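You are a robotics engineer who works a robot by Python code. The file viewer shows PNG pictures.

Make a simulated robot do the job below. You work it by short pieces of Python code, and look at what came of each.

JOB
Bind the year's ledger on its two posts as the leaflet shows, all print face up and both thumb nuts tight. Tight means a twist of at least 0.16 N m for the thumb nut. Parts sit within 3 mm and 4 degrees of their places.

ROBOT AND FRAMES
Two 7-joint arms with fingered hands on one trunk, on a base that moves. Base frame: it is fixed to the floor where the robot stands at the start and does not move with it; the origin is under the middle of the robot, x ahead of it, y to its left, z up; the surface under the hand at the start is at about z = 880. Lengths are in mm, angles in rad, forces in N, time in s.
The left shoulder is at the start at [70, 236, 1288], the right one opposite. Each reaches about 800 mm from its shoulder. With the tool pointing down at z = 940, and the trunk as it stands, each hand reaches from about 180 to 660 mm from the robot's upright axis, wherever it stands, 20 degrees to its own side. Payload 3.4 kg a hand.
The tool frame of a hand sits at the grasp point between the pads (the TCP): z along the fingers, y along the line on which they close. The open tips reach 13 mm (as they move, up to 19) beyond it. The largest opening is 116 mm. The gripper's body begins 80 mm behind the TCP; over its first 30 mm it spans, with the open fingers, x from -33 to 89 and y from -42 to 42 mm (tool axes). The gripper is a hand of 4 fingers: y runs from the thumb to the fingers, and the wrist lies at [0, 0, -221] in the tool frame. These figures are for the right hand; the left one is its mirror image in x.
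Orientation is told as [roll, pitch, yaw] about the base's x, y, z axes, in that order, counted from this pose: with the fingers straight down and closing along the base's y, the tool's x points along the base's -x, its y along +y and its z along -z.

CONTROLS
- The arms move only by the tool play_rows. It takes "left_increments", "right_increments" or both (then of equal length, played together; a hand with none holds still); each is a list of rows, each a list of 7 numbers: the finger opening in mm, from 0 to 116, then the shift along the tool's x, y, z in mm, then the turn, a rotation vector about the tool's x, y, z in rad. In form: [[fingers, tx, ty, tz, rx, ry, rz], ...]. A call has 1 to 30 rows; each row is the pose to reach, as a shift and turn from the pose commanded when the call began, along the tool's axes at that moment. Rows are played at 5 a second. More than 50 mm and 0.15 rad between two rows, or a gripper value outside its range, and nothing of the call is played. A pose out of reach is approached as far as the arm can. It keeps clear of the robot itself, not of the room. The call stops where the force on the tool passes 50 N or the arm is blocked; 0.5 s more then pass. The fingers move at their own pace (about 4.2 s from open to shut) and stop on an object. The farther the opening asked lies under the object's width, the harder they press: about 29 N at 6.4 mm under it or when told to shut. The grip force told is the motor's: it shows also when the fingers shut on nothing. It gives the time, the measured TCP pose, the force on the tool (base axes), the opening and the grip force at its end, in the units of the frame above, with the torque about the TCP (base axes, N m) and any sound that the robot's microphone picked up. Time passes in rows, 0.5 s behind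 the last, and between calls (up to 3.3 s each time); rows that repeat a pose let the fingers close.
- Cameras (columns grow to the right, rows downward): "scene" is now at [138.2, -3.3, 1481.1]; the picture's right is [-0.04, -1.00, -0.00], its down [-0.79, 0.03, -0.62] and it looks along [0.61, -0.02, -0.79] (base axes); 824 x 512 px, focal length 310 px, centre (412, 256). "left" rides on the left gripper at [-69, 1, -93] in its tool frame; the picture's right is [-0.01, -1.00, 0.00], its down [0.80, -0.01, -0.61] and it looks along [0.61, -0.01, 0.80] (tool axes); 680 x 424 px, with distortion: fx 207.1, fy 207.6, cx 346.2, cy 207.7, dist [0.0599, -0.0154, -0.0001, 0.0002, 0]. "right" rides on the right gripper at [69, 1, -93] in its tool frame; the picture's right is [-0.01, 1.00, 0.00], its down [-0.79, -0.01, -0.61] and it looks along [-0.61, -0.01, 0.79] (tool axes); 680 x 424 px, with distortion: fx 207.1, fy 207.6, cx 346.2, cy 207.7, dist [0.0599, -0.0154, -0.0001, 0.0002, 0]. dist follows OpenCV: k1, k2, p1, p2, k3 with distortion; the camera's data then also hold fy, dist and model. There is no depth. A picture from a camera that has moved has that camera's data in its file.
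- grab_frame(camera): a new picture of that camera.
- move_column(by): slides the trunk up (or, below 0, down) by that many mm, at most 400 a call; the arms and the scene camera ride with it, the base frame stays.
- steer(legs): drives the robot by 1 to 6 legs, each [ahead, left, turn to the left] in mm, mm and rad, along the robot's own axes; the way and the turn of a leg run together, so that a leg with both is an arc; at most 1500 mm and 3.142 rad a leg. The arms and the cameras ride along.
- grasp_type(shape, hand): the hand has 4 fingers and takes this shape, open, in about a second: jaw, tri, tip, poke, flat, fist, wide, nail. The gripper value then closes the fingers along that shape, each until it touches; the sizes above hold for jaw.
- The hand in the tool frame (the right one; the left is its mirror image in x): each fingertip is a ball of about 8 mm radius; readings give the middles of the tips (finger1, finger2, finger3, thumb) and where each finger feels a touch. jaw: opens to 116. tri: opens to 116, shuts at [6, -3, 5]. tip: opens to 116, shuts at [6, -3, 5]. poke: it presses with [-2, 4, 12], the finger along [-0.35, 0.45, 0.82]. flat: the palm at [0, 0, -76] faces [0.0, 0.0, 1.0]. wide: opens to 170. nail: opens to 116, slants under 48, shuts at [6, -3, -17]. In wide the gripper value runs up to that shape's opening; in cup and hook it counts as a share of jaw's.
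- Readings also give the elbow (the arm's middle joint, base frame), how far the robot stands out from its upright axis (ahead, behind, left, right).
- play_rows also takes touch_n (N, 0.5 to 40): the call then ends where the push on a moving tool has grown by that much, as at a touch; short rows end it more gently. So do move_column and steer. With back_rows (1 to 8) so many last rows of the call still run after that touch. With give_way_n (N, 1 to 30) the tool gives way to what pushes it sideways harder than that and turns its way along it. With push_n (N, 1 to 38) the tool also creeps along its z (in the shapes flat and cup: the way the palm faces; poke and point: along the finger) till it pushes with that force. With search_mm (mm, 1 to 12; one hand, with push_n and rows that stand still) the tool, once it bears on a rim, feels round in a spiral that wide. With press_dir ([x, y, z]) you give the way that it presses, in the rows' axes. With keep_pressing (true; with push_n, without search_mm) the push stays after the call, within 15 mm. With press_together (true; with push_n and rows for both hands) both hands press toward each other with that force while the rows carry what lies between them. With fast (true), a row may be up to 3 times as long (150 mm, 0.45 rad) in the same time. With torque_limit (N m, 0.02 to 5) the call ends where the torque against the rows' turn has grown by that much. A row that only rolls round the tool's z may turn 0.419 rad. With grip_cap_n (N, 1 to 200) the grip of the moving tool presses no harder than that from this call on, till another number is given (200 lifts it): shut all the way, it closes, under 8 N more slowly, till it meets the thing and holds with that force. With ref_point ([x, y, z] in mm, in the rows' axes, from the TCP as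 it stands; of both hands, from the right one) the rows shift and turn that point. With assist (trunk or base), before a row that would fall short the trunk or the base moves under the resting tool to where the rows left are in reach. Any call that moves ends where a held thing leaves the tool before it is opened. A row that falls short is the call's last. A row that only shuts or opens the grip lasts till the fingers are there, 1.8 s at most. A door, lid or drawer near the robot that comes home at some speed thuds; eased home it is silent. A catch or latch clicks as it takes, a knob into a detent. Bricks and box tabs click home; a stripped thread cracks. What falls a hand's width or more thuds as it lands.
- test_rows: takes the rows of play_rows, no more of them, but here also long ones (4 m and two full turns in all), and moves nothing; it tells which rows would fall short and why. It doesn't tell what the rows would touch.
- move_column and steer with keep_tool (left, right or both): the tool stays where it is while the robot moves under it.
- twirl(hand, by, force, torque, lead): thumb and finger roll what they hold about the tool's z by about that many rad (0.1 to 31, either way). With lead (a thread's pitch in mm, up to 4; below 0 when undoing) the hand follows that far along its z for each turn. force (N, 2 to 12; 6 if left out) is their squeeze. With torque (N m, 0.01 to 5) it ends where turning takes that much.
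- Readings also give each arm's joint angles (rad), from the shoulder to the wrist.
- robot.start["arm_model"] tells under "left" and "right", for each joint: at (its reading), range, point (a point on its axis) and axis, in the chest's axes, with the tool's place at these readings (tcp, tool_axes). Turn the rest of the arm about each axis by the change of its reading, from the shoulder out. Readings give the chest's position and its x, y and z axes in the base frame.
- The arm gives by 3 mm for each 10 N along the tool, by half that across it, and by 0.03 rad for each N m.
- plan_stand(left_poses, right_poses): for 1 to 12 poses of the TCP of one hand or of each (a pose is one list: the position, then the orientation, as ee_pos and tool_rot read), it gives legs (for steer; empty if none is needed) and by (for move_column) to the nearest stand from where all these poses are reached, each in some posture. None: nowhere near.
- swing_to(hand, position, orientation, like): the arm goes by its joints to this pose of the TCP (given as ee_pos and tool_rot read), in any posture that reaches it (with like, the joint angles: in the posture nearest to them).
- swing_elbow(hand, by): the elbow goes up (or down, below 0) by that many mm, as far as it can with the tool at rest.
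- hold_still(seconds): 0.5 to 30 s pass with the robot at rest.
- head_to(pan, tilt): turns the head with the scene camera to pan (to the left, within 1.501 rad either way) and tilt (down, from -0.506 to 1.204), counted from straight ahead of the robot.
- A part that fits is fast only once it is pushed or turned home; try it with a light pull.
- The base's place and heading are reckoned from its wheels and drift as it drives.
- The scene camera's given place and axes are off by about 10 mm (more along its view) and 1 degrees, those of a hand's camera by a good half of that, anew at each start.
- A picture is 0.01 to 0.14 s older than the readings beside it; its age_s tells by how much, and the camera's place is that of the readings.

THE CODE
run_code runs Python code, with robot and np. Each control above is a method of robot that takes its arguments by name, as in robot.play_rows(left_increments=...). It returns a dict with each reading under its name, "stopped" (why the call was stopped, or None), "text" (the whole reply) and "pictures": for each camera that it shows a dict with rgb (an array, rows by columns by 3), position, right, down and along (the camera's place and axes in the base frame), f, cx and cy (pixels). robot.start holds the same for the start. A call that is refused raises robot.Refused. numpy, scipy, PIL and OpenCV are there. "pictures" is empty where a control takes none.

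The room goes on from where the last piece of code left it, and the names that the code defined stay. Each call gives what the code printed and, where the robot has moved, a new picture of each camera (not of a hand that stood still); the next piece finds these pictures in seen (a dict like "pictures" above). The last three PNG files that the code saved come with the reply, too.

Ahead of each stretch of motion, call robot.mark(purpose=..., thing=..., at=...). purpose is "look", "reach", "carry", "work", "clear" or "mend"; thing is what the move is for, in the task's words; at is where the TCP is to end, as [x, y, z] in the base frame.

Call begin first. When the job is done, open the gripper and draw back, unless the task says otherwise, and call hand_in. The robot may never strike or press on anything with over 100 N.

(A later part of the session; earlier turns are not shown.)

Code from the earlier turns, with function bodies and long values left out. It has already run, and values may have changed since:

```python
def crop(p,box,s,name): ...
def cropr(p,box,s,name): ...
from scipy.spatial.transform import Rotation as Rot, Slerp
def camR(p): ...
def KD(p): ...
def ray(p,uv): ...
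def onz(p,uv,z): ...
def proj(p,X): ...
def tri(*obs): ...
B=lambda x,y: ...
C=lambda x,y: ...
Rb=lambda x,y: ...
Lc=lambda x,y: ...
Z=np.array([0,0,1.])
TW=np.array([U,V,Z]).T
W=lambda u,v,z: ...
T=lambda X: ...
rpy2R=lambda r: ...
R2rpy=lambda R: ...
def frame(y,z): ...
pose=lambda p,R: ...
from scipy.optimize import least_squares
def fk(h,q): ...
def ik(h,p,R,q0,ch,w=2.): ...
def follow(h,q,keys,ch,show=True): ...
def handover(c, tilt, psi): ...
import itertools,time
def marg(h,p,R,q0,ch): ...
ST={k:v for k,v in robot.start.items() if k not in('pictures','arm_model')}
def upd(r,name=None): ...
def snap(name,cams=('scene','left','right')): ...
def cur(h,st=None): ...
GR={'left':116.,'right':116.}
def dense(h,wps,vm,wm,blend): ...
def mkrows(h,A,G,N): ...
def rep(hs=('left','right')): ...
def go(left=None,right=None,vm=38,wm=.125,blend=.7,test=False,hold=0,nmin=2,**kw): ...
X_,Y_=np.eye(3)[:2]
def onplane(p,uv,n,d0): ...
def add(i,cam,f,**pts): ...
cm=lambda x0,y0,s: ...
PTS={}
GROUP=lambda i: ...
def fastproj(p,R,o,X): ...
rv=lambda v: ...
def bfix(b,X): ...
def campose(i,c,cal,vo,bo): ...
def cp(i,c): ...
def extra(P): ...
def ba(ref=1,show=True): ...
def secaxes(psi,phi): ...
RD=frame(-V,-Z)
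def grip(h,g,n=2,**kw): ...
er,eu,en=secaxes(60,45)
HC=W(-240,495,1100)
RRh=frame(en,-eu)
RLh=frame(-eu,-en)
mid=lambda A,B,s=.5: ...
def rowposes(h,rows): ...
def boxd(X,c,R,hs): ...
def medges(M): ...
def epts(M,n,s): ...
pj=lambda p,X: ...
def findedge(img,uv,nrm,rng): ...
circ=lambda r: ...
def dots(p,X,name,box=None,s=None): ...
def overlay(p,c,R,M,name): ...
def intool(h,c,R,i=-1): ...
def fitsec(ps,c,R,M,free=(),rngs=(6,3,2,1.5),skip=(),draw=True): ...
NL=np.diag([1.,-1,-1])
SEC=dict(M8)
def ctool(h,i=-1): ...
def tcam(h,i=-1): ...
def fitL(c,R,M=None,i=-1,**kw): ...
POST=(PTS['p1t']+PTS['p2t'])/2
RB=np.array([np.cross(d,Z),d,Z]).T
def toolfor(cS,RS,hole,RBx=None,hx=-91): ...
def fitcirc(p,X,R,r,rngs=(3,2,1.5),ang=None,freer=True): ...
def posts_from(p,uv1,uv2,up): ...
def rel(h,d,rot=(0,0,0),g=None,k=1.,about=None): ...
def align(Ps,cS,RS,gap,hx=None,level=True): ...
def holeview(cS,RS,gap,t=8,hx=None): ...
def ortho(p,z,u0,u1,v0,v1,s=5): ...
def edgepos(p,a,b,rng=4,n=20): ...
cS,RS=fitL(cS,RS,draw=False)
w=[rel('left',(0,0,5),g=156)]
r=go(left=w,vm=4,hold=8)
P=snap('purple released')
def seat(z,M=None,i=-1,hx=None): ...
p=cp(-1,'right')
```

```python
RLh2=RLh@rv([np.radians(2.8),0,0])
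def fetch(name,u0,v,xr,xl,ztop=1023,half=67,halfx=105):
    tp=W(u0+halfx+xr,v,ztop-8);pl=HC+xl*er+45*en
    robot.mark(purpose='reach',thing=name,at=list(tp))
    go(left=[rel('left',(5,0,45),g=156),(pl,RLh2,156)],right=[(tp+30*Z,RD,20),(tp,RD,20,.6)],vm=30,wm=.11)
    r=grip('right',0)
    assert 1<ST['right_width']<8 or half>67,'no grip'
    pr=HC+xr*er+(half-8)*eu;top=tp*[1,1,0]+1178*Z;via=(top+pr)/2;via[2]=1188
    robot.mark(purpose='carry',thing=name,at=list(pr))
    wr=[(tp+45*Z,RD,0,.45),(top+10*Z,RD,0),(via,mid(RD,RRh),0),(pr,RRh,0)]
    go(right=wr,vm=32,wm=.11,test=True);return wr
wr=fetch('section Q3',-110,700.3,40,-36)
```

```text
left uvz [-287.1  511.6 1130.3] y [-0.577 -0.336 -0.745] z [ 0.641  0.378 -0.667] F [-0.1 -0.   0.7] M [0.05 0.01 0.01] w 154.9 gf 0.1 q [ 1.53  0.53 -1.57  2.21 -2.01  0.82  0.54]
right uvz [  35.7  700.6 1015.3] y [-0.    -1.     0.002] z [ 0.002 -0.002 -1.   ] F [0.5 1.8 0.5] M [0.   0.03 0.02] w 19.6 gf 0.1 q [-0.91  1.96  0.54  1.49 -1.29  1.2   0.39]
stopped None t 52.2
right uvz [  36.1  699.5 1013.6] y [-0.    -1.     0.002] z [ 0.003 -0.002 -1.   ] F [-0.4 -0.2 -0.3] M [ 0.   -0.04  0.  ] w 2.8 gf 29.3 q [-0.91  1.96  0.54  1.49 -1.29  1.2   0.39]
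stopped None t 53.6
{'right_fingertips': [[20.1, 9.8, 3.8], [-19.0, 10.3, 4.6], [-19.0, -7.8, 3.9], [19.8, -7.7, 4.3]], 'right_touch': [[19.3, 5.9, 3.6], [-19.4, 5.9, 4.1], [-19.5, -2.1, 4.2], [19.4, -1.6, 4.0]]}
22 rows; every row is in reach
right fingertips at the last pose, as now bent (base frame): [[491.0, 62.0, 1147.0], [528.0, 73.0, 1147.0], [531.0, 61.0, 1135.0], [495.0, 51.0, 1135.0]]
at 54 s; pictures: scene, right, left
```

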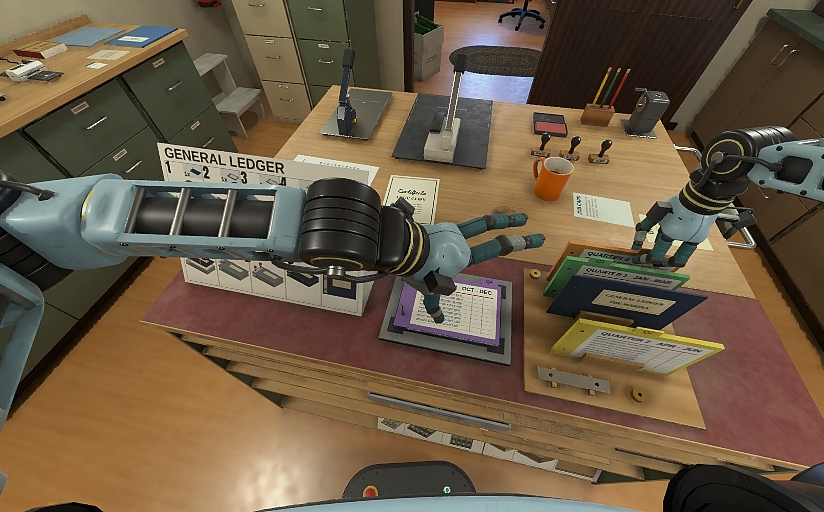

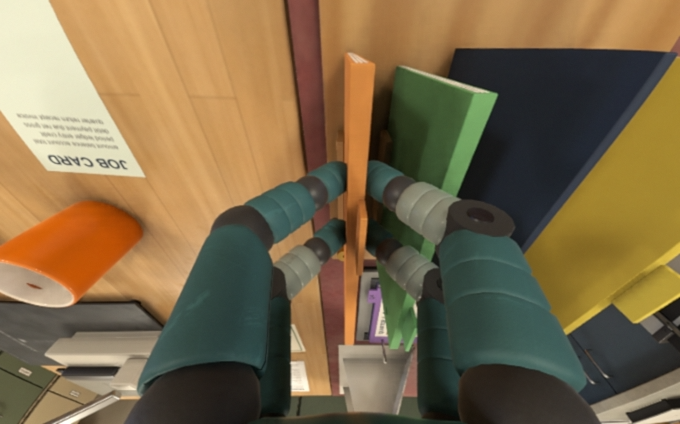

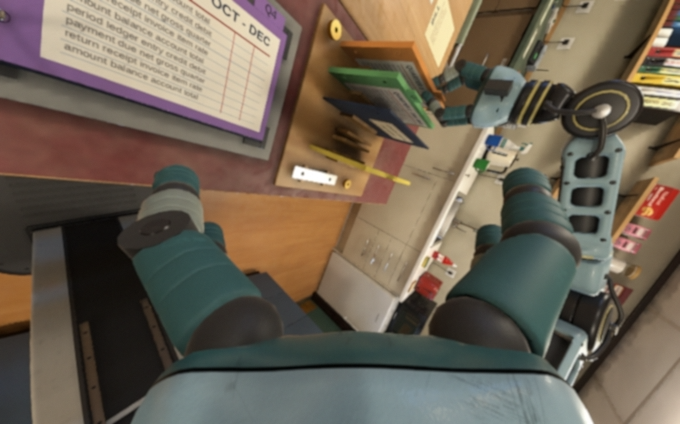

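```python
RACK={'Q2':[(-111,99,524,533,888,1023),(-34,6,524,528,1023,1039)],'Q1':[(-118,93,653,662,888,1023),(-83,-44,653,657,1023,1039)],'cover':[(-114,103,612,617,888,1029)]}
def clear(wr,xr,half=67,halfx=105,vm=32,wm=.11):
    A,G=dense('right',wr,vm,wm,.7);pl,Rl=cur('left')
    Lp=pl+np.array([[x,y,z] for x in(-19,19) for y,z in((-87,-8),(87,-8),(-58,-50),(58,-50))]+[[-80,0,-93]])@Rl.T
    g=np.array([[x-xr,0,z] for x in np.linspace(-halfx,halfx,43) for z in np.linspace(-8,2*half-8,15)]);dl=[];dr={k:[] for k in RACK}
    for a in A[::5]:
        R=Rot.from_quat(a[3:]).as_matrix();X=(a[:3]+g@R.T)@TW
        dl.append(boxd(Lp,a[:3]+R@[-xr,0,half-8],R,np.array([halfx,4,half])).min()-10)
        for k,bs in RACK.items():
            for b in bs:b=np.reshape(b,(3,2));dr[k].append(boxd(X,b.mean(1),np.eye(3),(b[:,1]-b[:,0])/2).min())
    out={'left':round(min(dl))}|{k:round(min(v)) for k,v in dr.items()};print(out);return min(out.values())
def secpred(xr,half=67,t=8):
    p,R=cur('right');pl,Rl=ctool('left');N=np.array([[1,0,0],[0,0,1],[0,-1,0.]])
    return Rl.T@(p+R@[-xr,t/2-2.5,half-7.6]-pl),Rl.T@R@rv([.045,0,.006])@N
if clear(wr,40)>=12:
    r=go(right=wr,vm=32,wm=.11)
    P=snap('Q3 at handover');cS,RS=fitL(*secpred(40))
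```

```text
{'left': 39, 'Q2': 26, 'Q1': 26, 'cover': 30}
right uvz [-184.5  483.4 1143.6] y [-0.611 -0.354  0.708] z [-0.613 -0.354 -0.706] F [ 0.3  0.5 -1.6] M [-0.02 -0.13  0.  ] w 3.2 gf 28.4 q [-0.42  1.48  0.49  2.24 -0.86  1.4   1.9 ]
stopped None t 58.9
snap 14 Q3 at handover
0spine:11/0.39 0top:4/0.03 0fore:14/-0.64 0bot:6/-0.48 0Ls:2/0.30 0Lt:6/-0.47 0Lf:7/0.81 0Lb:10/0.06
in left tool [36.71  0.75 41.29] [-2.4   1.4   0.77]
at 59 s; pictures: scene, right, fit0.png
```

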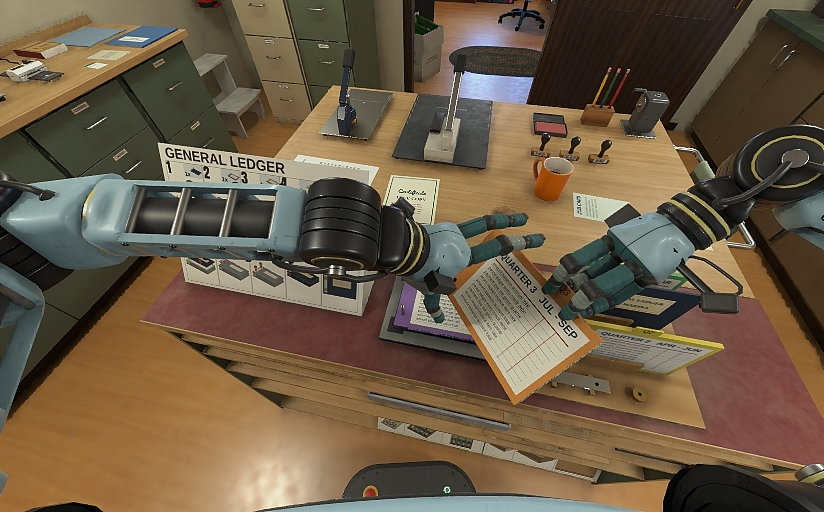

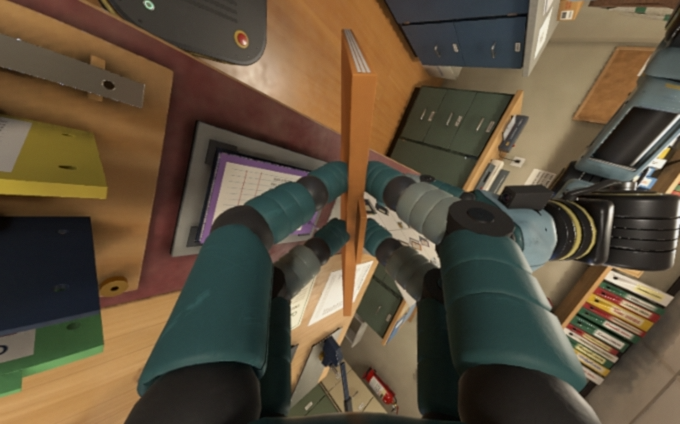

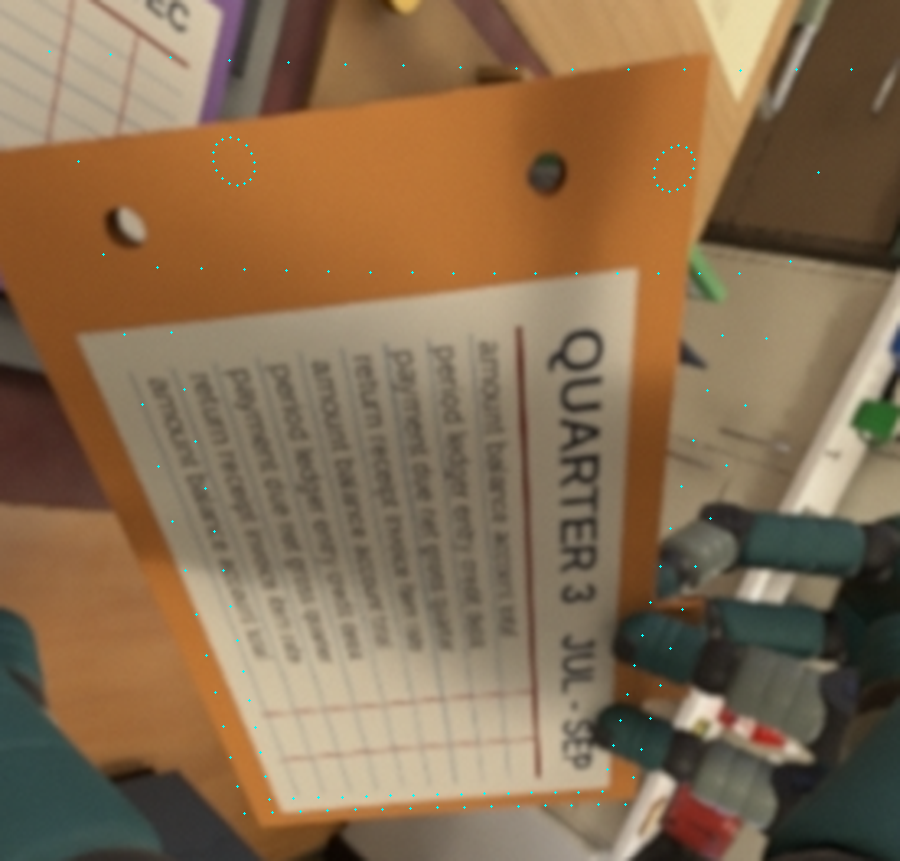

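```python
lt=tcam('left')
X=np.concatenate([epts(SEC,n,np.linspace(0,1,15)) for n in medges(SEC)]);uv=pj(lt,cS+X@RS.T)
box=(int(uv[:,0].min()-15),int(uv[:,1].min()-15),int(uv[:,0].max()+15),int(uv[:,1].max()+15));f=cm(box[0],box[1],900/(box[2]-box[0]))
def pnp(lt,mp,c,R):
    s=least_squares(lambda x:np.concatenate([pj(lt,c+x[:3]+R@rv(x[3:])@np.r_[m,0])[0]-uv for m,uv in mp]),np.zeros(6));print('pnp',abs(s.fun).max().round(2));return c+s.x[:3],R@rv(s.x[3:])
cS,RS=pnp(lt,[((-73,-57.5),f(77,334)),((-73,57.5),f(637,268)),((97.5,-57.5),f(283,812)),((97.5,57.5),f(609,786)),((-91,-40),f(126,226)),((-91,40),f(547,173))],cS,RS)
cS,RS=fitL(cS,RS,draw=False)
P=snap('Q3 again',('left','right'));cS,RS=fitL(cS,RS,draw=False)
def approach(name,cS,RS,xl,depth=-8.5,g=146,M=None):
    p,R=cur('left');Rt=R@RS@NL;tp=p+R@cS-Rt@[-xl,0,depth]
    robot.mark(purpose='reach',thing=name+' (handover to the left hand)',at=list(tp))
    go(left=[(tp-22*Rt[:,2],Rt,g+6),(tp,Rt,g,.7)],vm=10,wm=.04)
    snap('left around '+name);return fitL([-xl,0,depth],NL,M)
cS,RS=approach('section Q3',cS,RS,-36.5)
```

```text
pnp 0.54
0spine:43/-0.17 0top:25/0.02 0fore:50/-0.01 0bot:46/-0.04 0Ls:50/0.07 0Lt:42/0.03 0Lf:50/-0.01 0Lb:50/0.07
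in left tool [42.03 11.77 41.32] [-0.78  0.86 -6.88]
snap 15 Q3 again
0spine:44/-0.16 0top:27/0.01 0fore:49/-0.00 0bot:47/-0.05 0Ls:50/0.05 0Lt:41/0.04 0Lf:50/-0.01 0Lb:50/0.08
in left tool [42.02 11.77 41.31] [-0.78  0.86 -6.88]
left uvz [-259.9  518.1 1086.2] y [-0.524 -0.444 -0.727] z [ 0.64   0.358 -0.68 ] F [ 0.1 -0.6  0.4] M [-0.02 -0.   -0.01] w 145.5 gf 0.0 q [ 1.41  0.42 -1.62  2.1  -2.14  0.79  0.66]
stopped None t 61.2
snap 16 left around section Q3
0spine:34/0.04 0top:23/0.04 0fore:41/0.07 0bot:37/-0.09 0Ls:50/-0.05 0Lt:39/0.04 0Lf:50/-0.07 0Lb:50/0.03
in left tool [35.75 -0.33 -7.44] [ 0.22 -0.18  0.2 ]
at 61 s; pictures: scene, left, fit0.png
```

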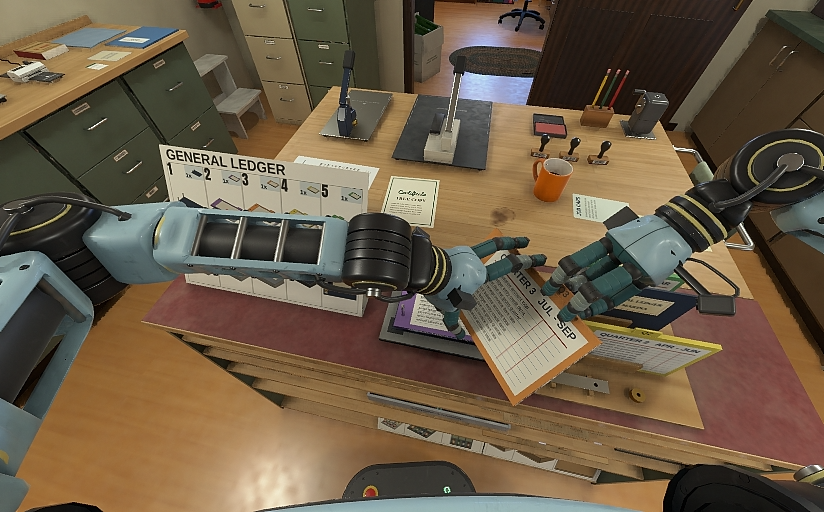

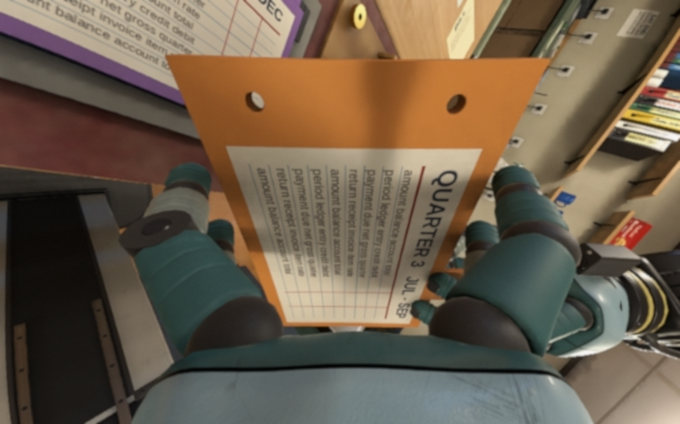

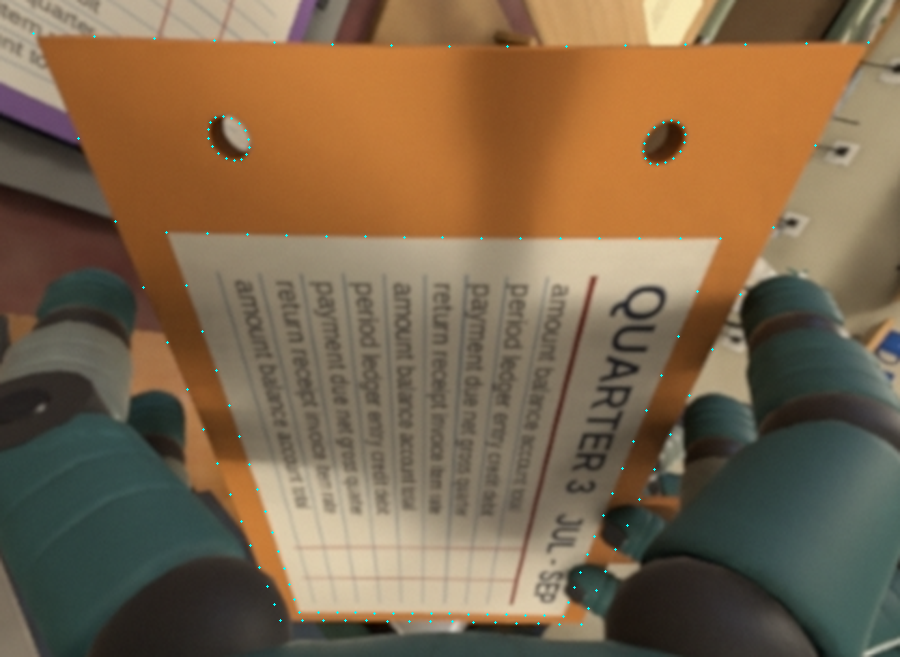

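```python
def takeover(name,cS,RS,depth=-8.5,g=120,M=None,cap=24):
    dz=float(cS[2]-depth);dy=float(cS[1]-.8)
    r=upd(robot.play_rows(left_increments=[[g,0,dy,dz,0,0,0]]*3,grip_cap_n=cap));GR['left']=g;rep()
    print(ST['left_fingertips'],r.get('left_touch'))
    snap('closed',('left',));cS,RS=fitL(cS-[0,dy,dz],RS,M,draw=False)
    t=r.get('left_touch');assert t and len(t)==4 and all(x is not None for x in t) and cS[2]<depth+3,'check grip'
    robot.mark(purpose='clear',thing=name,at=list(cur('right')[0]+35*eu))
    r=grip('right',20,n=1);print(ST['left_fingertips'],r.get('left_touch'),ST['left_grip_force'])
    snap('right opened');return fitL(cS,RS,M,draw=False)
cS,RS=takeover('section Q3',cS,RS)
```

```text
left uvz [-260.2  519.8 1086.3] y [-0.523 -0.44  -0.73 ] z [ 0.644  0.358 -0.676] F [-3.5 -0.7  0.2] M [ 0.11 -0.17 -0.05] w 137.8 gf 24.2 q [ 1.41  0.42 -1.62  2.09 -2.14  0.79  0.66]
right uvz [-183.5  482.  1143.3] y [-0.612 -0.354  0.707] z [-0.613 -0.353 -0.707] F [ 2.3  1.4 -2.2] M [-0.07 -0.2  -0.11] w 3.0 gf 29.3 q [-0.43  1.47  0.49  2.24 -0.87  1.4   1.9 ]
stopped None t 62.1
[[-19.1, 75.1, -0.9], [19.1, 75.4, -0.7], [19.2, -73.2, 0.0], [-18.3, -73.0, 0.0]] [[-18.2, 69.1, -4.0], [18.9, 68.9, -3.8], [19.2, -65.6, -7.3], [-17.3, -66.1, -6.6]]
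snap 17 closed
0spine:43/-0.15 0top:18/0.39 0fore:46/0.07 0bot:30/-0.00 0Ls:50/0.07 0Lt:40/0.07 0Lf:50/-0.08 0Lb:50/0.05
in left tool [36.16  1.03 -5.81] [ 0.85  1.19 -0.04]
right uvz [-184.2  480.9 1143.6] y [-0.606 -0.355  0.712] z [-0.617 -0.355 -0.702] F [0.2 0.8 0.4] M [ 0.01  0.02 -0.03] w 20.0 gf 0.1 q [-0.43  1.47  0.49  2.24 -0.86  1.4   1.89]
stopped stopped in row 1 (left hand): the held thing left the tool; the commanded pose is now the measured one t 63.0
{'right_fingertips': [[19.2, 17.5, 4.8], [-19.0, 18.5, 3.8], [-18.7, -17.3, 4.0], [19.2, -18.0, 3.9]]}
[[-19.5, 65.1, 4.5], [18.7, 64.5, 5.8], [19.2, -64.8, 5.1], [-18.6, -67.3, 3.4]] None 0.0
snap 18 right opened
0spine:6/-0.07 0top:7/-0.29 0fore:15/0.31 0bot:6/-0.56 0Ls:5/0.10 0Lt:12/0.02 0Lf:4/-0.02 0Lb:7/0.30
in left tool [37.28  1.84 -5.55] [2.58 2.11 0.73]
at 63 s; pictures: scene, right, left
```

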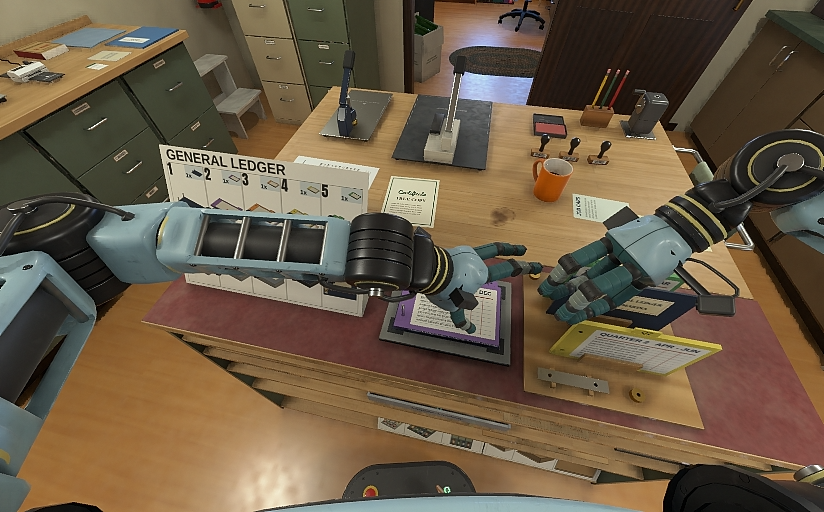

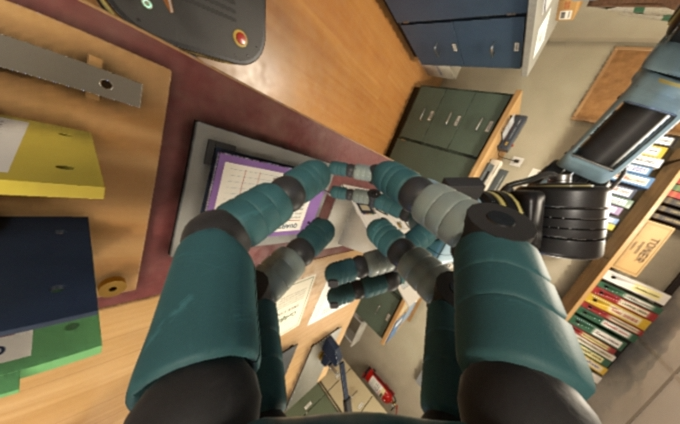

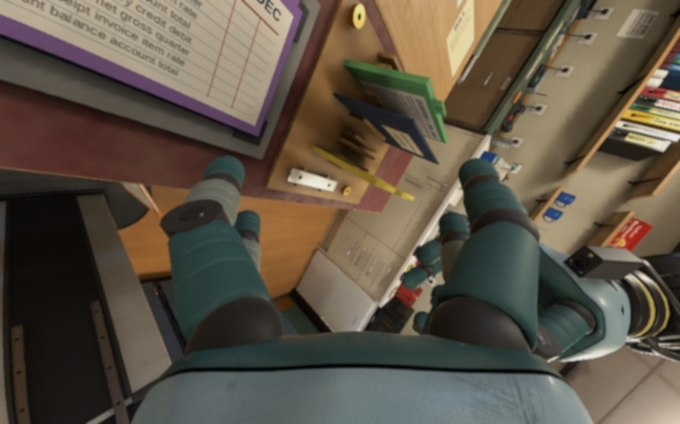

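```python
robot.mark(purpose='mend',thing='section Q3',at=list(cur('left')[0]))
r=upd(robot.hold_still(seconds=1));print(r['text'])
P=snap('after fall')
crop(P['scene'],(300,380,640,512),4,'a.png');crop(P['right'],(100,0,440,150),4,'b.png');crop(P['left'],(60,130,400,330),4,'c.png')
```

```text
time: 64.4
left_ee_pos: [566.7, 122.0, 1084.6]
left_tool_rot: [-0.817, 0.1, 0.348]
left_ft_force: [0.6, 0.4, 0.4]
left_mean force: [-0.11, 0.19, -0.16]
left_wrist_torque: [-0.01, -0.01, 0.0]
left_width: 118.4
left_grip_force: 0.0
left_shape: wide
left_fingertips: [[-19.0, 68.8, 4.1], [18.2, 68.0, 4.4], [19.7, -68.2, 3.2], [-18.0, -68.5, 3.9]]
left_joint angles: [1.412, 0.412, -1.621, 2.089, -2.138, 0.792, 0.663]
left_elbow: [529.8, 585.9, 1252.3]
right_ee_pos: [511.7, 58.9, 1143.5]
right_tool_rot: [0.792, -0.004, 0.274]
right_ft_force: [-0.4, -1.1, -1.2]
right_mean force: [0.19, 0.0, 0.29]
right_wrist_torque: [0.04, -0.04, 0.0]
right_width: 21.2
right_grip_force: 0.0
right_shape: jaw
right_fingertips: [[19.2, 17.5, 4.8], [-19.0, 18.5, 3.8], [-19.8, -17.5, 3.7], [19.2, -18.0, 3.9]]
right_joint angles: [-0.428, 1.47, 0.492, 2.238, -0.864, 1.398, 1.89]
right_elbow: [291.1, -244.1, 1269.9]
trunk travel left (down, up): [-799.0, 141.0]
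robot x, y, heading: [203.5, 262.7, 0.002]
stands out: [436.0, 263.0, 372.0, 579.0]
chest position: [203.2, 263.4, 1292.8]
chest axes: [[1.0, 0.0022, -0.0021], [-0.0022, 1.0, 0.0012], [0.0021, -0.0012, 1.0]]
head pan, tilt: [-0.037, 0.906]
snap 19 after fall
at 64 s; pictures: scene, a.png, b.png, c.png
```

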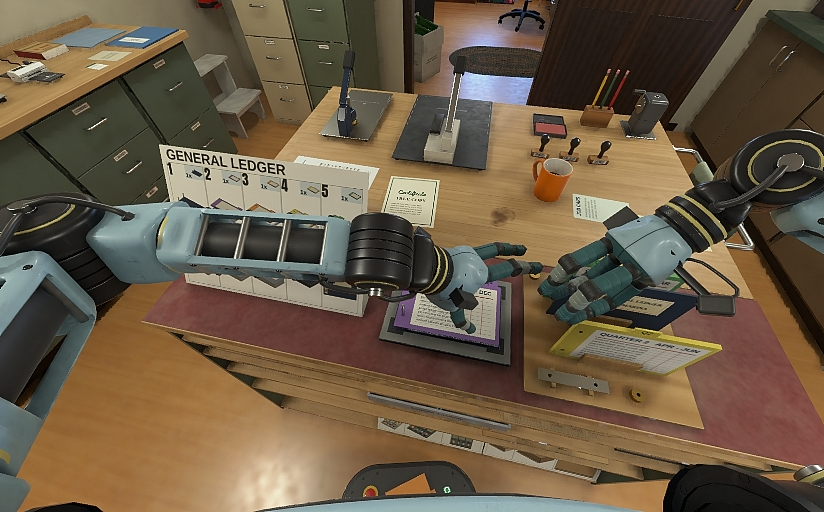

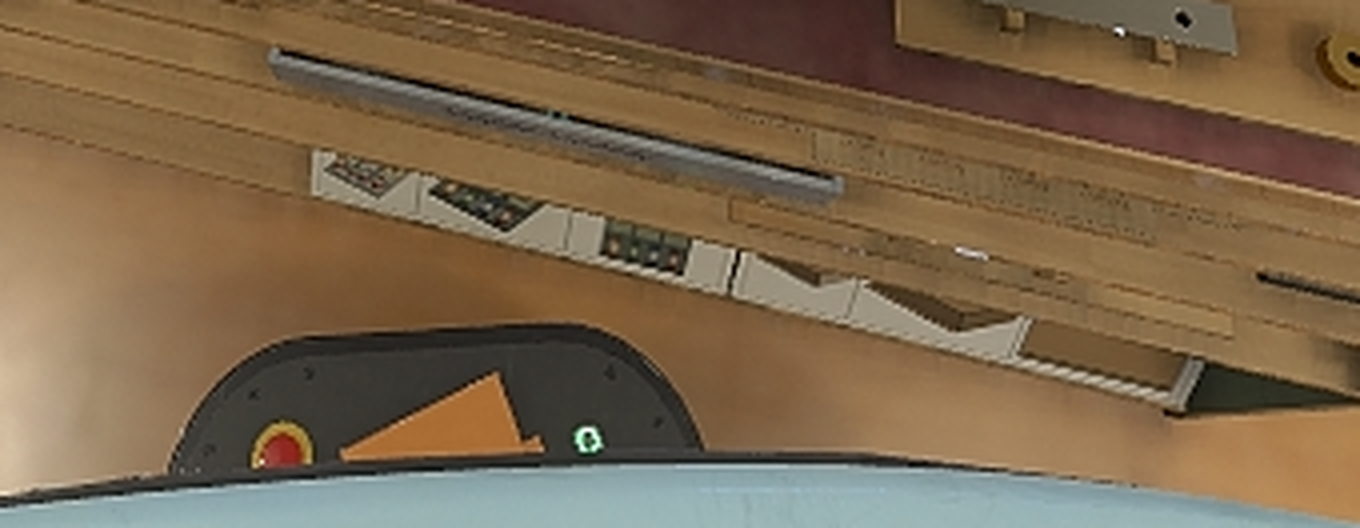

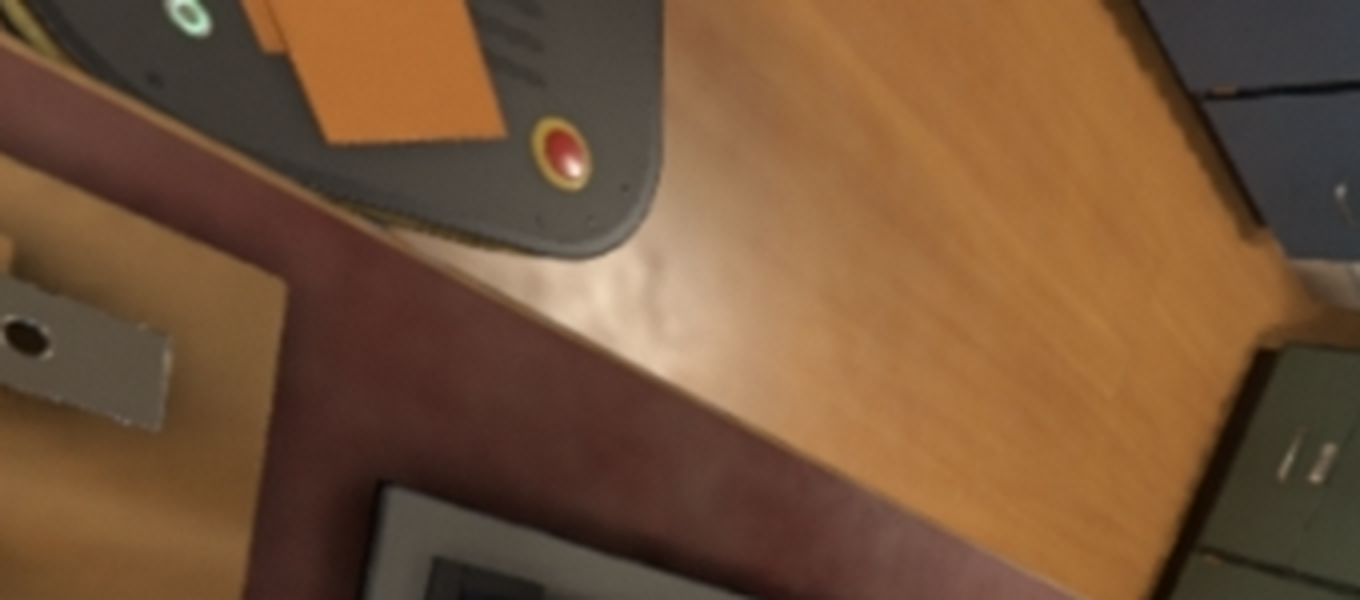

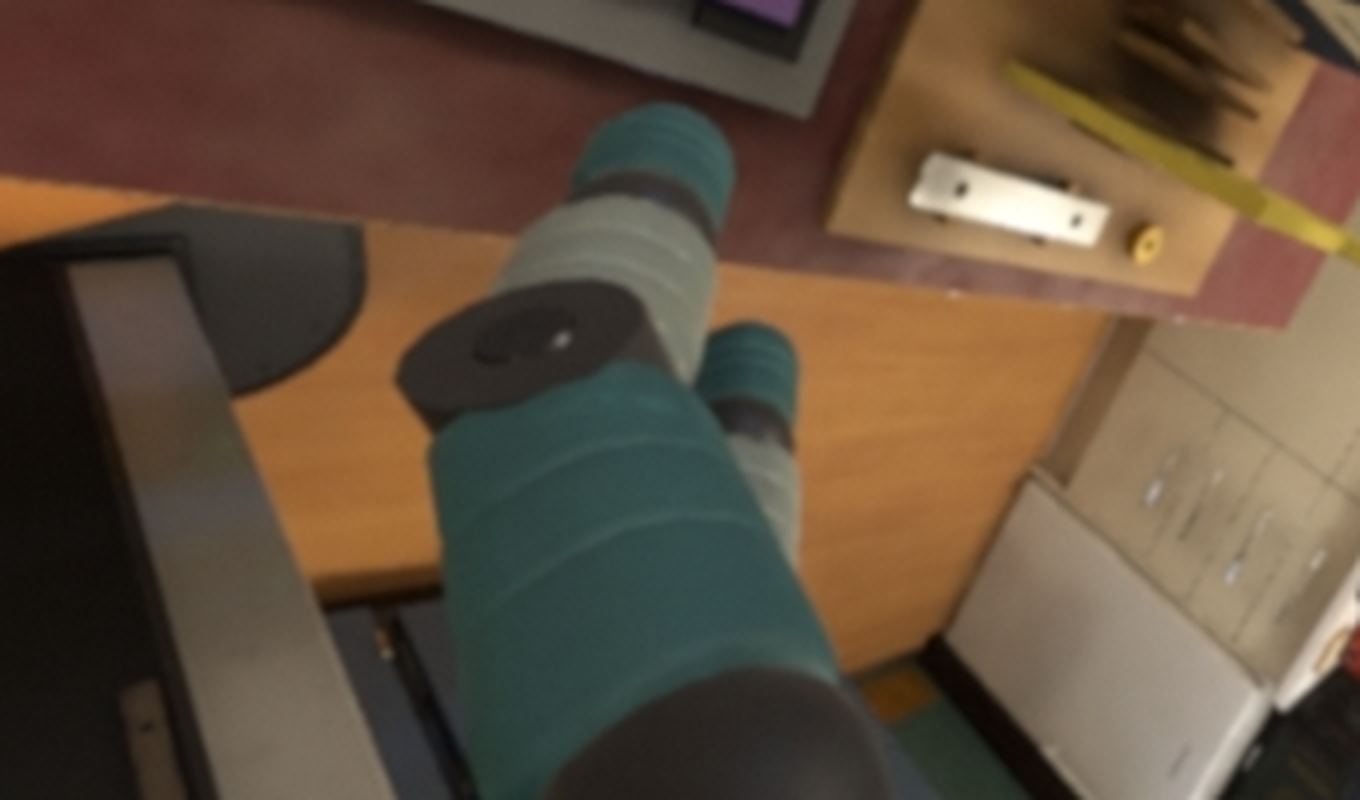

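```python
s,rr=cp(-1,'scene'),cp(-1,'right');fa=cm(300,380,4);fb=cm(100,0,4)
rob=np.array([203.5,262.7,0])
for n,a,b in[('TR',(498,371),(328,143)),('BR',(339,452),(507,136)),('tab',(540,436),(265,54)),('led',(588,439),(188,15)),('stop',(283,452),(564,155))]:
    X,e=tri((s,fa(*a)),(rr,fb(*b)));print(n,(X-rob).round(1),e,(onz(s,fa(*a),298)-rob).round(),(onz(rr,fb(*b),298)-rob).round())
l0=cp(0,'left')
for uv in[(20,150),(180,180),(290,205),(440,240),(540,250),(620,172)]:print(uv,onz(l0,uv,0).round())
s0=cp(0,'scene')
for uv in[(0,352),(100,270),(745,330),(815,460)]:print(uv,onz(s0,uv,0).round())
dots(s,np.array([PTS[n] for n in PTS]),'a.png',box=(360,220,740,440),s=3.5)
for h,y in(('right',-20),('left',20)):
    for z in(300,340,400):print(h,z,robot.plan_stand(**{h+'_poses':[pose(rob+[150,y,z],frame(Y_,-Z))]})['text'].replace('\n',' '))
```

```text
TR [183.7 -49.3 245.1] [0.9, 0.9] [180. -48. 298.] [189. -62. 298.]
BR [137.   81.2 239.2] [0.8, 0.8] [136.  77. 298.] [145.  59. 298.]
tab [140.7 -79.6 238.5] [2.2, 2.2] [138. -77. 298.] [150. -91. 298.]
led [ 135.5 -118.7  236.5] [0.6, 0.6] [ 134. -114.  298.] [ 144. -129.  298.]
stop [137.8 124.2 249.6] [0.6, 0.6] [138. 119. 298.] [143. 103. 298.]
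(20, 150) [  -7. 2135.    0.]
(180, 180) [-194. 1291.    0.]
(290, 205) [-390.  597.    0.]
(440, 240) [-737. -615.    0.]
(540, 250) [ -832. -1470.     0.]
(620, 172) [  -99. -1546.     0.]
(0, 352) [ 773. 1978.    0.]
(100, 270) [1254. 1771.    0.]
(745, 330) [  724. -1733.     0.]
(815, 460) [  173. -1623.     0.]
right 300 legs: [] by: -400.0
right 340 legs: [] by: -400.0
right 400 legs: [] by: -300.0
left 300 legs: [] by: -400.0
left 340 legs: [] by: -400.0
left 400 legs: [] by: -300.0
at 64 s; pictures: scene, a.png
```

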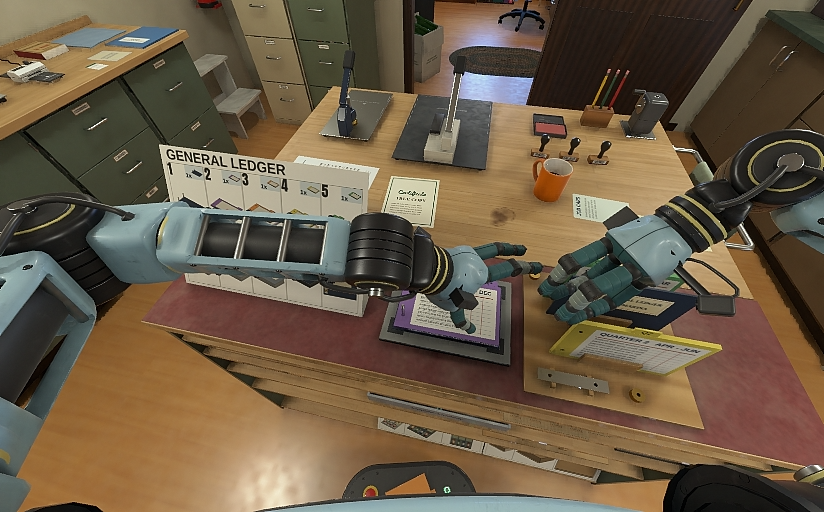

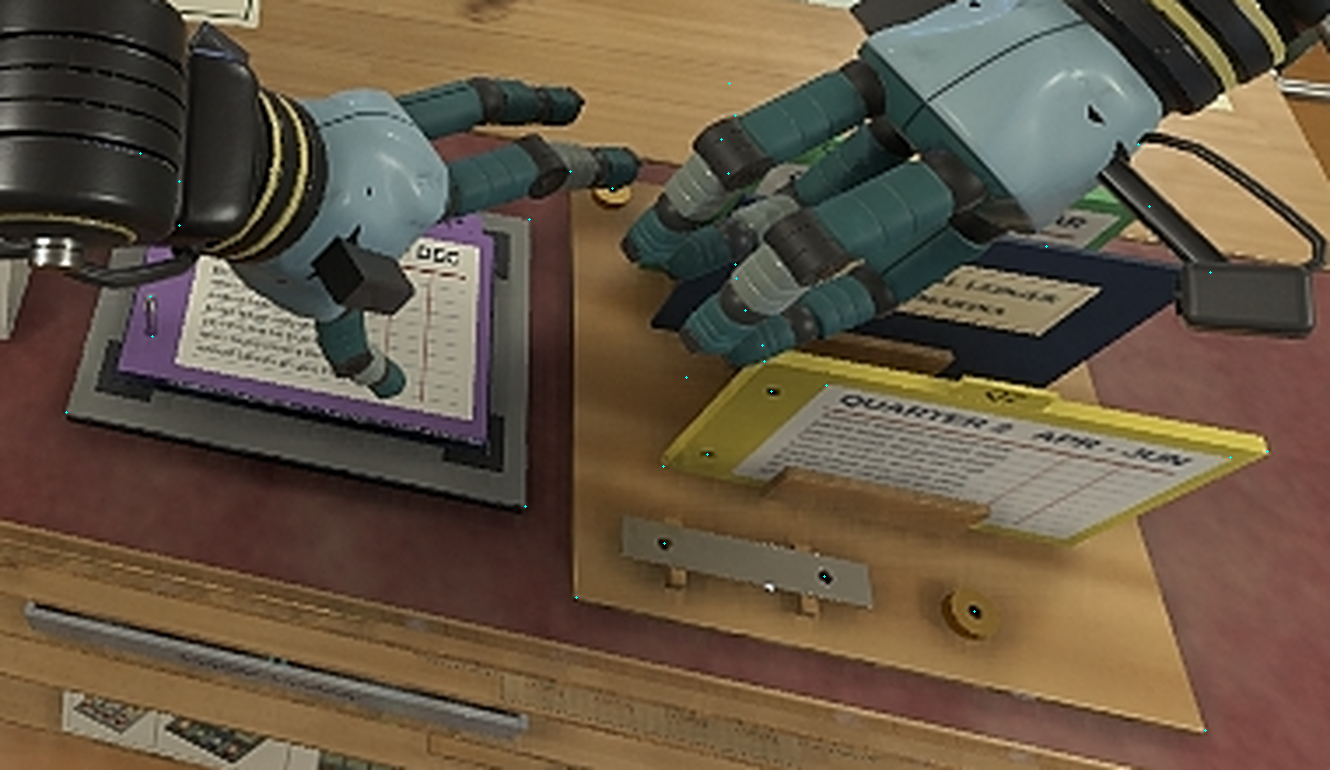

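```python
for z in(270,255,248,240,230,200):print(z,robot.plan_stand(right_poses=[pose(rob+[80,-20,z],frame(Y_,-Z))])['text'].replace('\n',' '))
for y in(-260,-235,-220,-200):
    for sg in(1,-1):print('pinch',y,sg,robot.plan_stand(right_poses=[pose(rob+[60,y,240],frame(sg*Z,Y_))])['text'].replace('\n',' '))
l0=cp(0,'left')
for uv in [(380,133),(352,137),(341,150),(341,190),(425,150),(421,180),(410,133),(359,185),(398,185)]: print(uv,onz(l0,uv,235).round())
for cz in(900,800,700):
    ch=(np.array([0,0,cz]),np.eye(3));print(cz);q=np.array(ST['right_joint angles'])
    follow('right',q,[('low',np.array([300,-200,cz-350.]),frame(Y_,-Z)),('over',np.array([62,-20,300.]),frame([-.34,.94,0],-Z)),('down',np.array([62,-20,245.]),frame([-.34,.94,0],-Z)),('drag',np.array([62,-180,245.]),frame(Y_,-Z)),('pinch',np.array([60,-260,240.]),frame(-Z,Y_))],ch)
    follow('right',q,[('low',np.array([300,-200,cz-350.]),frame(Y_,-Z)),('drag',np.array([62,-180,245.]),frame(Y_,-Z)),('pinch+',np.array([60,-260,240.]),frame(Z,Y_))],ch)
```

```text
270 legs: [] by: -400.0
255 legs: [[-150.0, 225.0, 0.0]] by: -400.0
248 legs: [[-150.0, 225.0, 0.0]] by: -400.0
240 legs: [[-150.0, 225.0, 0.0]] by: -400.0
230 legs: [[-225.0, 75.0, 0.0]] by: -500.0
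200 legs: [[-225.0, 75.0, 0.0]] by: -500.0
pinch -260 1 legs: [[-75.0, 0.0, 0.0]] by: -700.0
pinch -260 -1 legs: [[-75.0, 0.0, 0.0]] by: -700.0
pinch -235 1 legs: [[0.0, 75.0, 0.0]] by: -700.0
pinch -235 -1 legs: [[0.0, 75.0, 0.0]] by: -700.0
pinch -220 1 legs: [[0.0, 75.0, 0.0]] by: -700.0
pinch -220 -1 legs: [[0.0, 75.0, 0.0]] by: -700.0
pinch -200 1 legs: [[-75.0, 75.0, 0.0]] by: -700.0
pinch -200 -1 legs: [[-75.0, 75.0, 0.0]] by: -700.0
(380, 133) [219.  25. 235.]
(352, 137) [199. 157. 235.]
(341, 150) [134. 211. 235.]
(341, 190) [-103.  211.  235.]
(425, 150) [ 137. -208.  235.]
(421, 180) [ -32. -229.  235.]
(410, 133) [ 220. -117.  235.]
(359, 185) [-68. 110. 235.]
(398, 185) [ -65. -109.  235.]
900
right low [-1.13  2.24  0.59  2.37 -1.83  0.94  2.98] err 5.9 5.9 elbow [366. 344. 957.]
right over [-1.13  2.55  0.21  2.49 -2.11  0.37  2.98] err 301.6 301.6 elbow [301. 373. 973.]
right down [-1.13  2.55  0.18  2.49 -2.15  0.36  2.98] err 342.2 342.2 elbow [302. 373. 973.]
right drag [ 0.14  0.74 -1.63  1.6  -2.84  0.86  2.98] err 42.7 333.6 elbow [362. 192. 681.]
right pinch [ 0.11  0.46 -2.55  0.29  0.91  1.66  2.98] err 102.6 102.6 elbow [315. 155. 647.]
right low [-1.13  2.24  0.59  2.37 -1.83  0.94  2.98] err 5.9 5.9 elbow [366. 344. 957.]
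right drag [ 0.14  0.74 -1.63  1.6  -2.84  0.86  2.98] err 42.7 84.1 elbow [362. 192. 681.]
right pinch+ [-0.12  0.38 -0.1   0.2  -1.42  1.73  0.08] err 101.6 101.6 elbow [310. 146. 644.]
800
right low [-1.13  2.24  0.59  2.37 -1.83  0.94  2.98] err 5.9 5.9 elbow [366. 344. 857.]
right over [-1.13  2.55  0.3   2.49 -2.    0.41  2.97] err 240.2 240.2 elbow [299. 374. 874.]
right down [-1.13  2.55  0.24  2.49 -2.07  0.38  2.98] err 271.6 271.6 elbow [300. 373. 874.]
right drag [ 0.11  0.98 -1.55  2.08 -2.84  1.1   2.98] err 45.8 261.5 elbow [411. 196. 625.]
right pinch [ 0.14  0.52 -2.55  0.33  0.86  1.84  2.98] err 27.9 27.9 elbow [328. 165. 555.]
right low [-1.13  2.24  0.59  2.37 -1.83  0.94  2.98] err 5.9 5.9 elbow [366. 344. 857.]
right drag [ 0.11  0.98 -1.55  2.08 -2.84  1.1   2.98] err 45.8 79.5 elbow [411. 196. 625.]
right pinch+ [-0.13  0.42 -0.02  0.2  -1.47  1.93  0.09] err 26.3 26.3 elbow [321. 148. 549.]
700
right low [-1.13  2.24  0.59  2.37 -1.83  0.94  2.98] err 5.9 5.9 elbow [366. 344. 757.]
right over [-1.13  2.55  0.57  2.49 -1.62  0.61  2.82] err 200.2 200.2 elbow [293. 374. 779.]
right down [-1.13  2.55  0.4   2.49 -1.82  0.48  2.88] err 219.6 219.6 elbow [296. 374. 776.]
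right drag [-0.    1.16 -1.39  2.49 -2.84  1.33  2.98] err 43.0 208.9 elbow [442. 188. 565.]
right pinch [ 0.3   1.03 -2.09  1.1   0.26  1.56  2.98] err 0.0 30.1 elbow [418. 212. 541.]
right low [-1.13  2.24  0.59  2.37 -1.83  0.94  2.98] err 5.9 5.9 elbow [366. 344. 757.]
right drag [-0.    1.16 -1.39  2.49 -2.84  1.33  2.98] err 43.0 80.1 elbow [442. 188. 565.]
right pinch+ [-1.13  1.68 -0.6   1.84 -2.84 -1.15  2.89] err 127.0 127.0 elbow [471. 213. 685.]
at 64 s; pictures: scene
```

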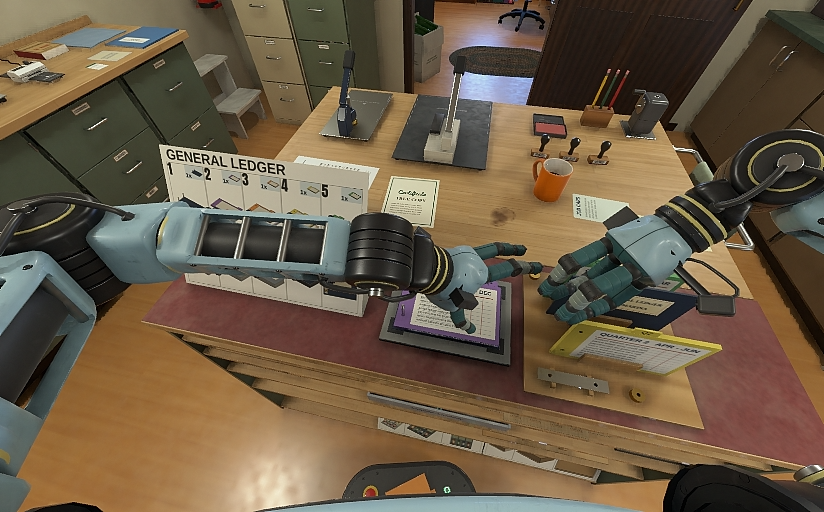

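```python
def okp(h,p,R):
    r=robot.plan_stand(**{h+'_poses':[pose(rob+np.array(p,float),R)]});return r['legs']==[]
def bis(h,a,b,R):
    a,b=np.array(a,float),np.array(b,float)
    if not okp(h,a,R):return 'start not ok'
    for _ in range(6):
        m=(a+b)/2
        if okp(h,m,R):a=m
        else:b=m
    return a.round(1)
t0=time.time()
print('R down',bis('right',[80,-20,280],[80,-20,240],frame(Y_,-Z)),time.time()-t0)
print('L down',bis('left',[80,20,280],[80,20,240],frame(Y_,-Z)))
print('R side',bis('right',[100,-300,240],[100,-220,240],frame(Z,Y_)))
print('R tilt x',bis('right',[120,-20,300],[120,-20,240],frame(X_,[0,.5,-.866])))
print('R tilt y',bis('right',[120,-20,300],[120,-20,240],frame(Y_,[0,.5,-.866])))
print(time.time()-t0)
```

```text
R down [ 80.  -20.  261.9] 2.4445202350616455
L down [ 80.   20.  260.6]
R side [ 100.  -268.8  240. ]
R tilt x [120.  -20.  271.9]
R tilt y [120.  -20.  269.1]
13.115417003631592
at 64 s; pictures: scene
```

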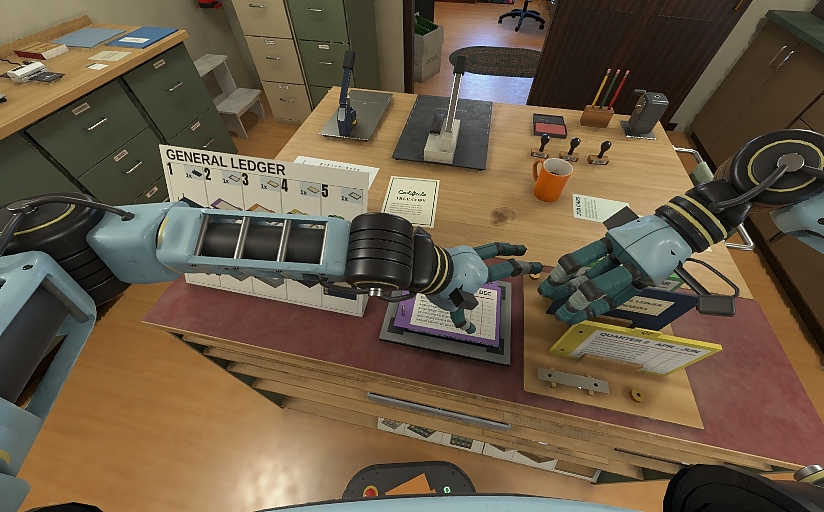

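```python
robot.mark(purpose='mend',thing='section Q3',at=[0,240,330])
r=upd(robot.steer(legs=[[-230,0,0]]));print(ST['robot x, y, heading'],ST['stopped'],ST['stands out'])
print([T(ST[k]).round() for k in('left_ee_pos','right_ee_pos','left_elbow','right_elbow')])
assert T(ST['left_ee_pos'])[1]<310
```

```text
[-24.6, 263.5, 0.007] None [436.0, 263.0, 372.0, 579.0]
[array([-203.,  300., 1085.]), array([-126.,  263., 1144.]), array([-640.,  146., 1252.]), array([ 224.,  122., 1271.])]
at 67 s; pictures: scene, right, left
```

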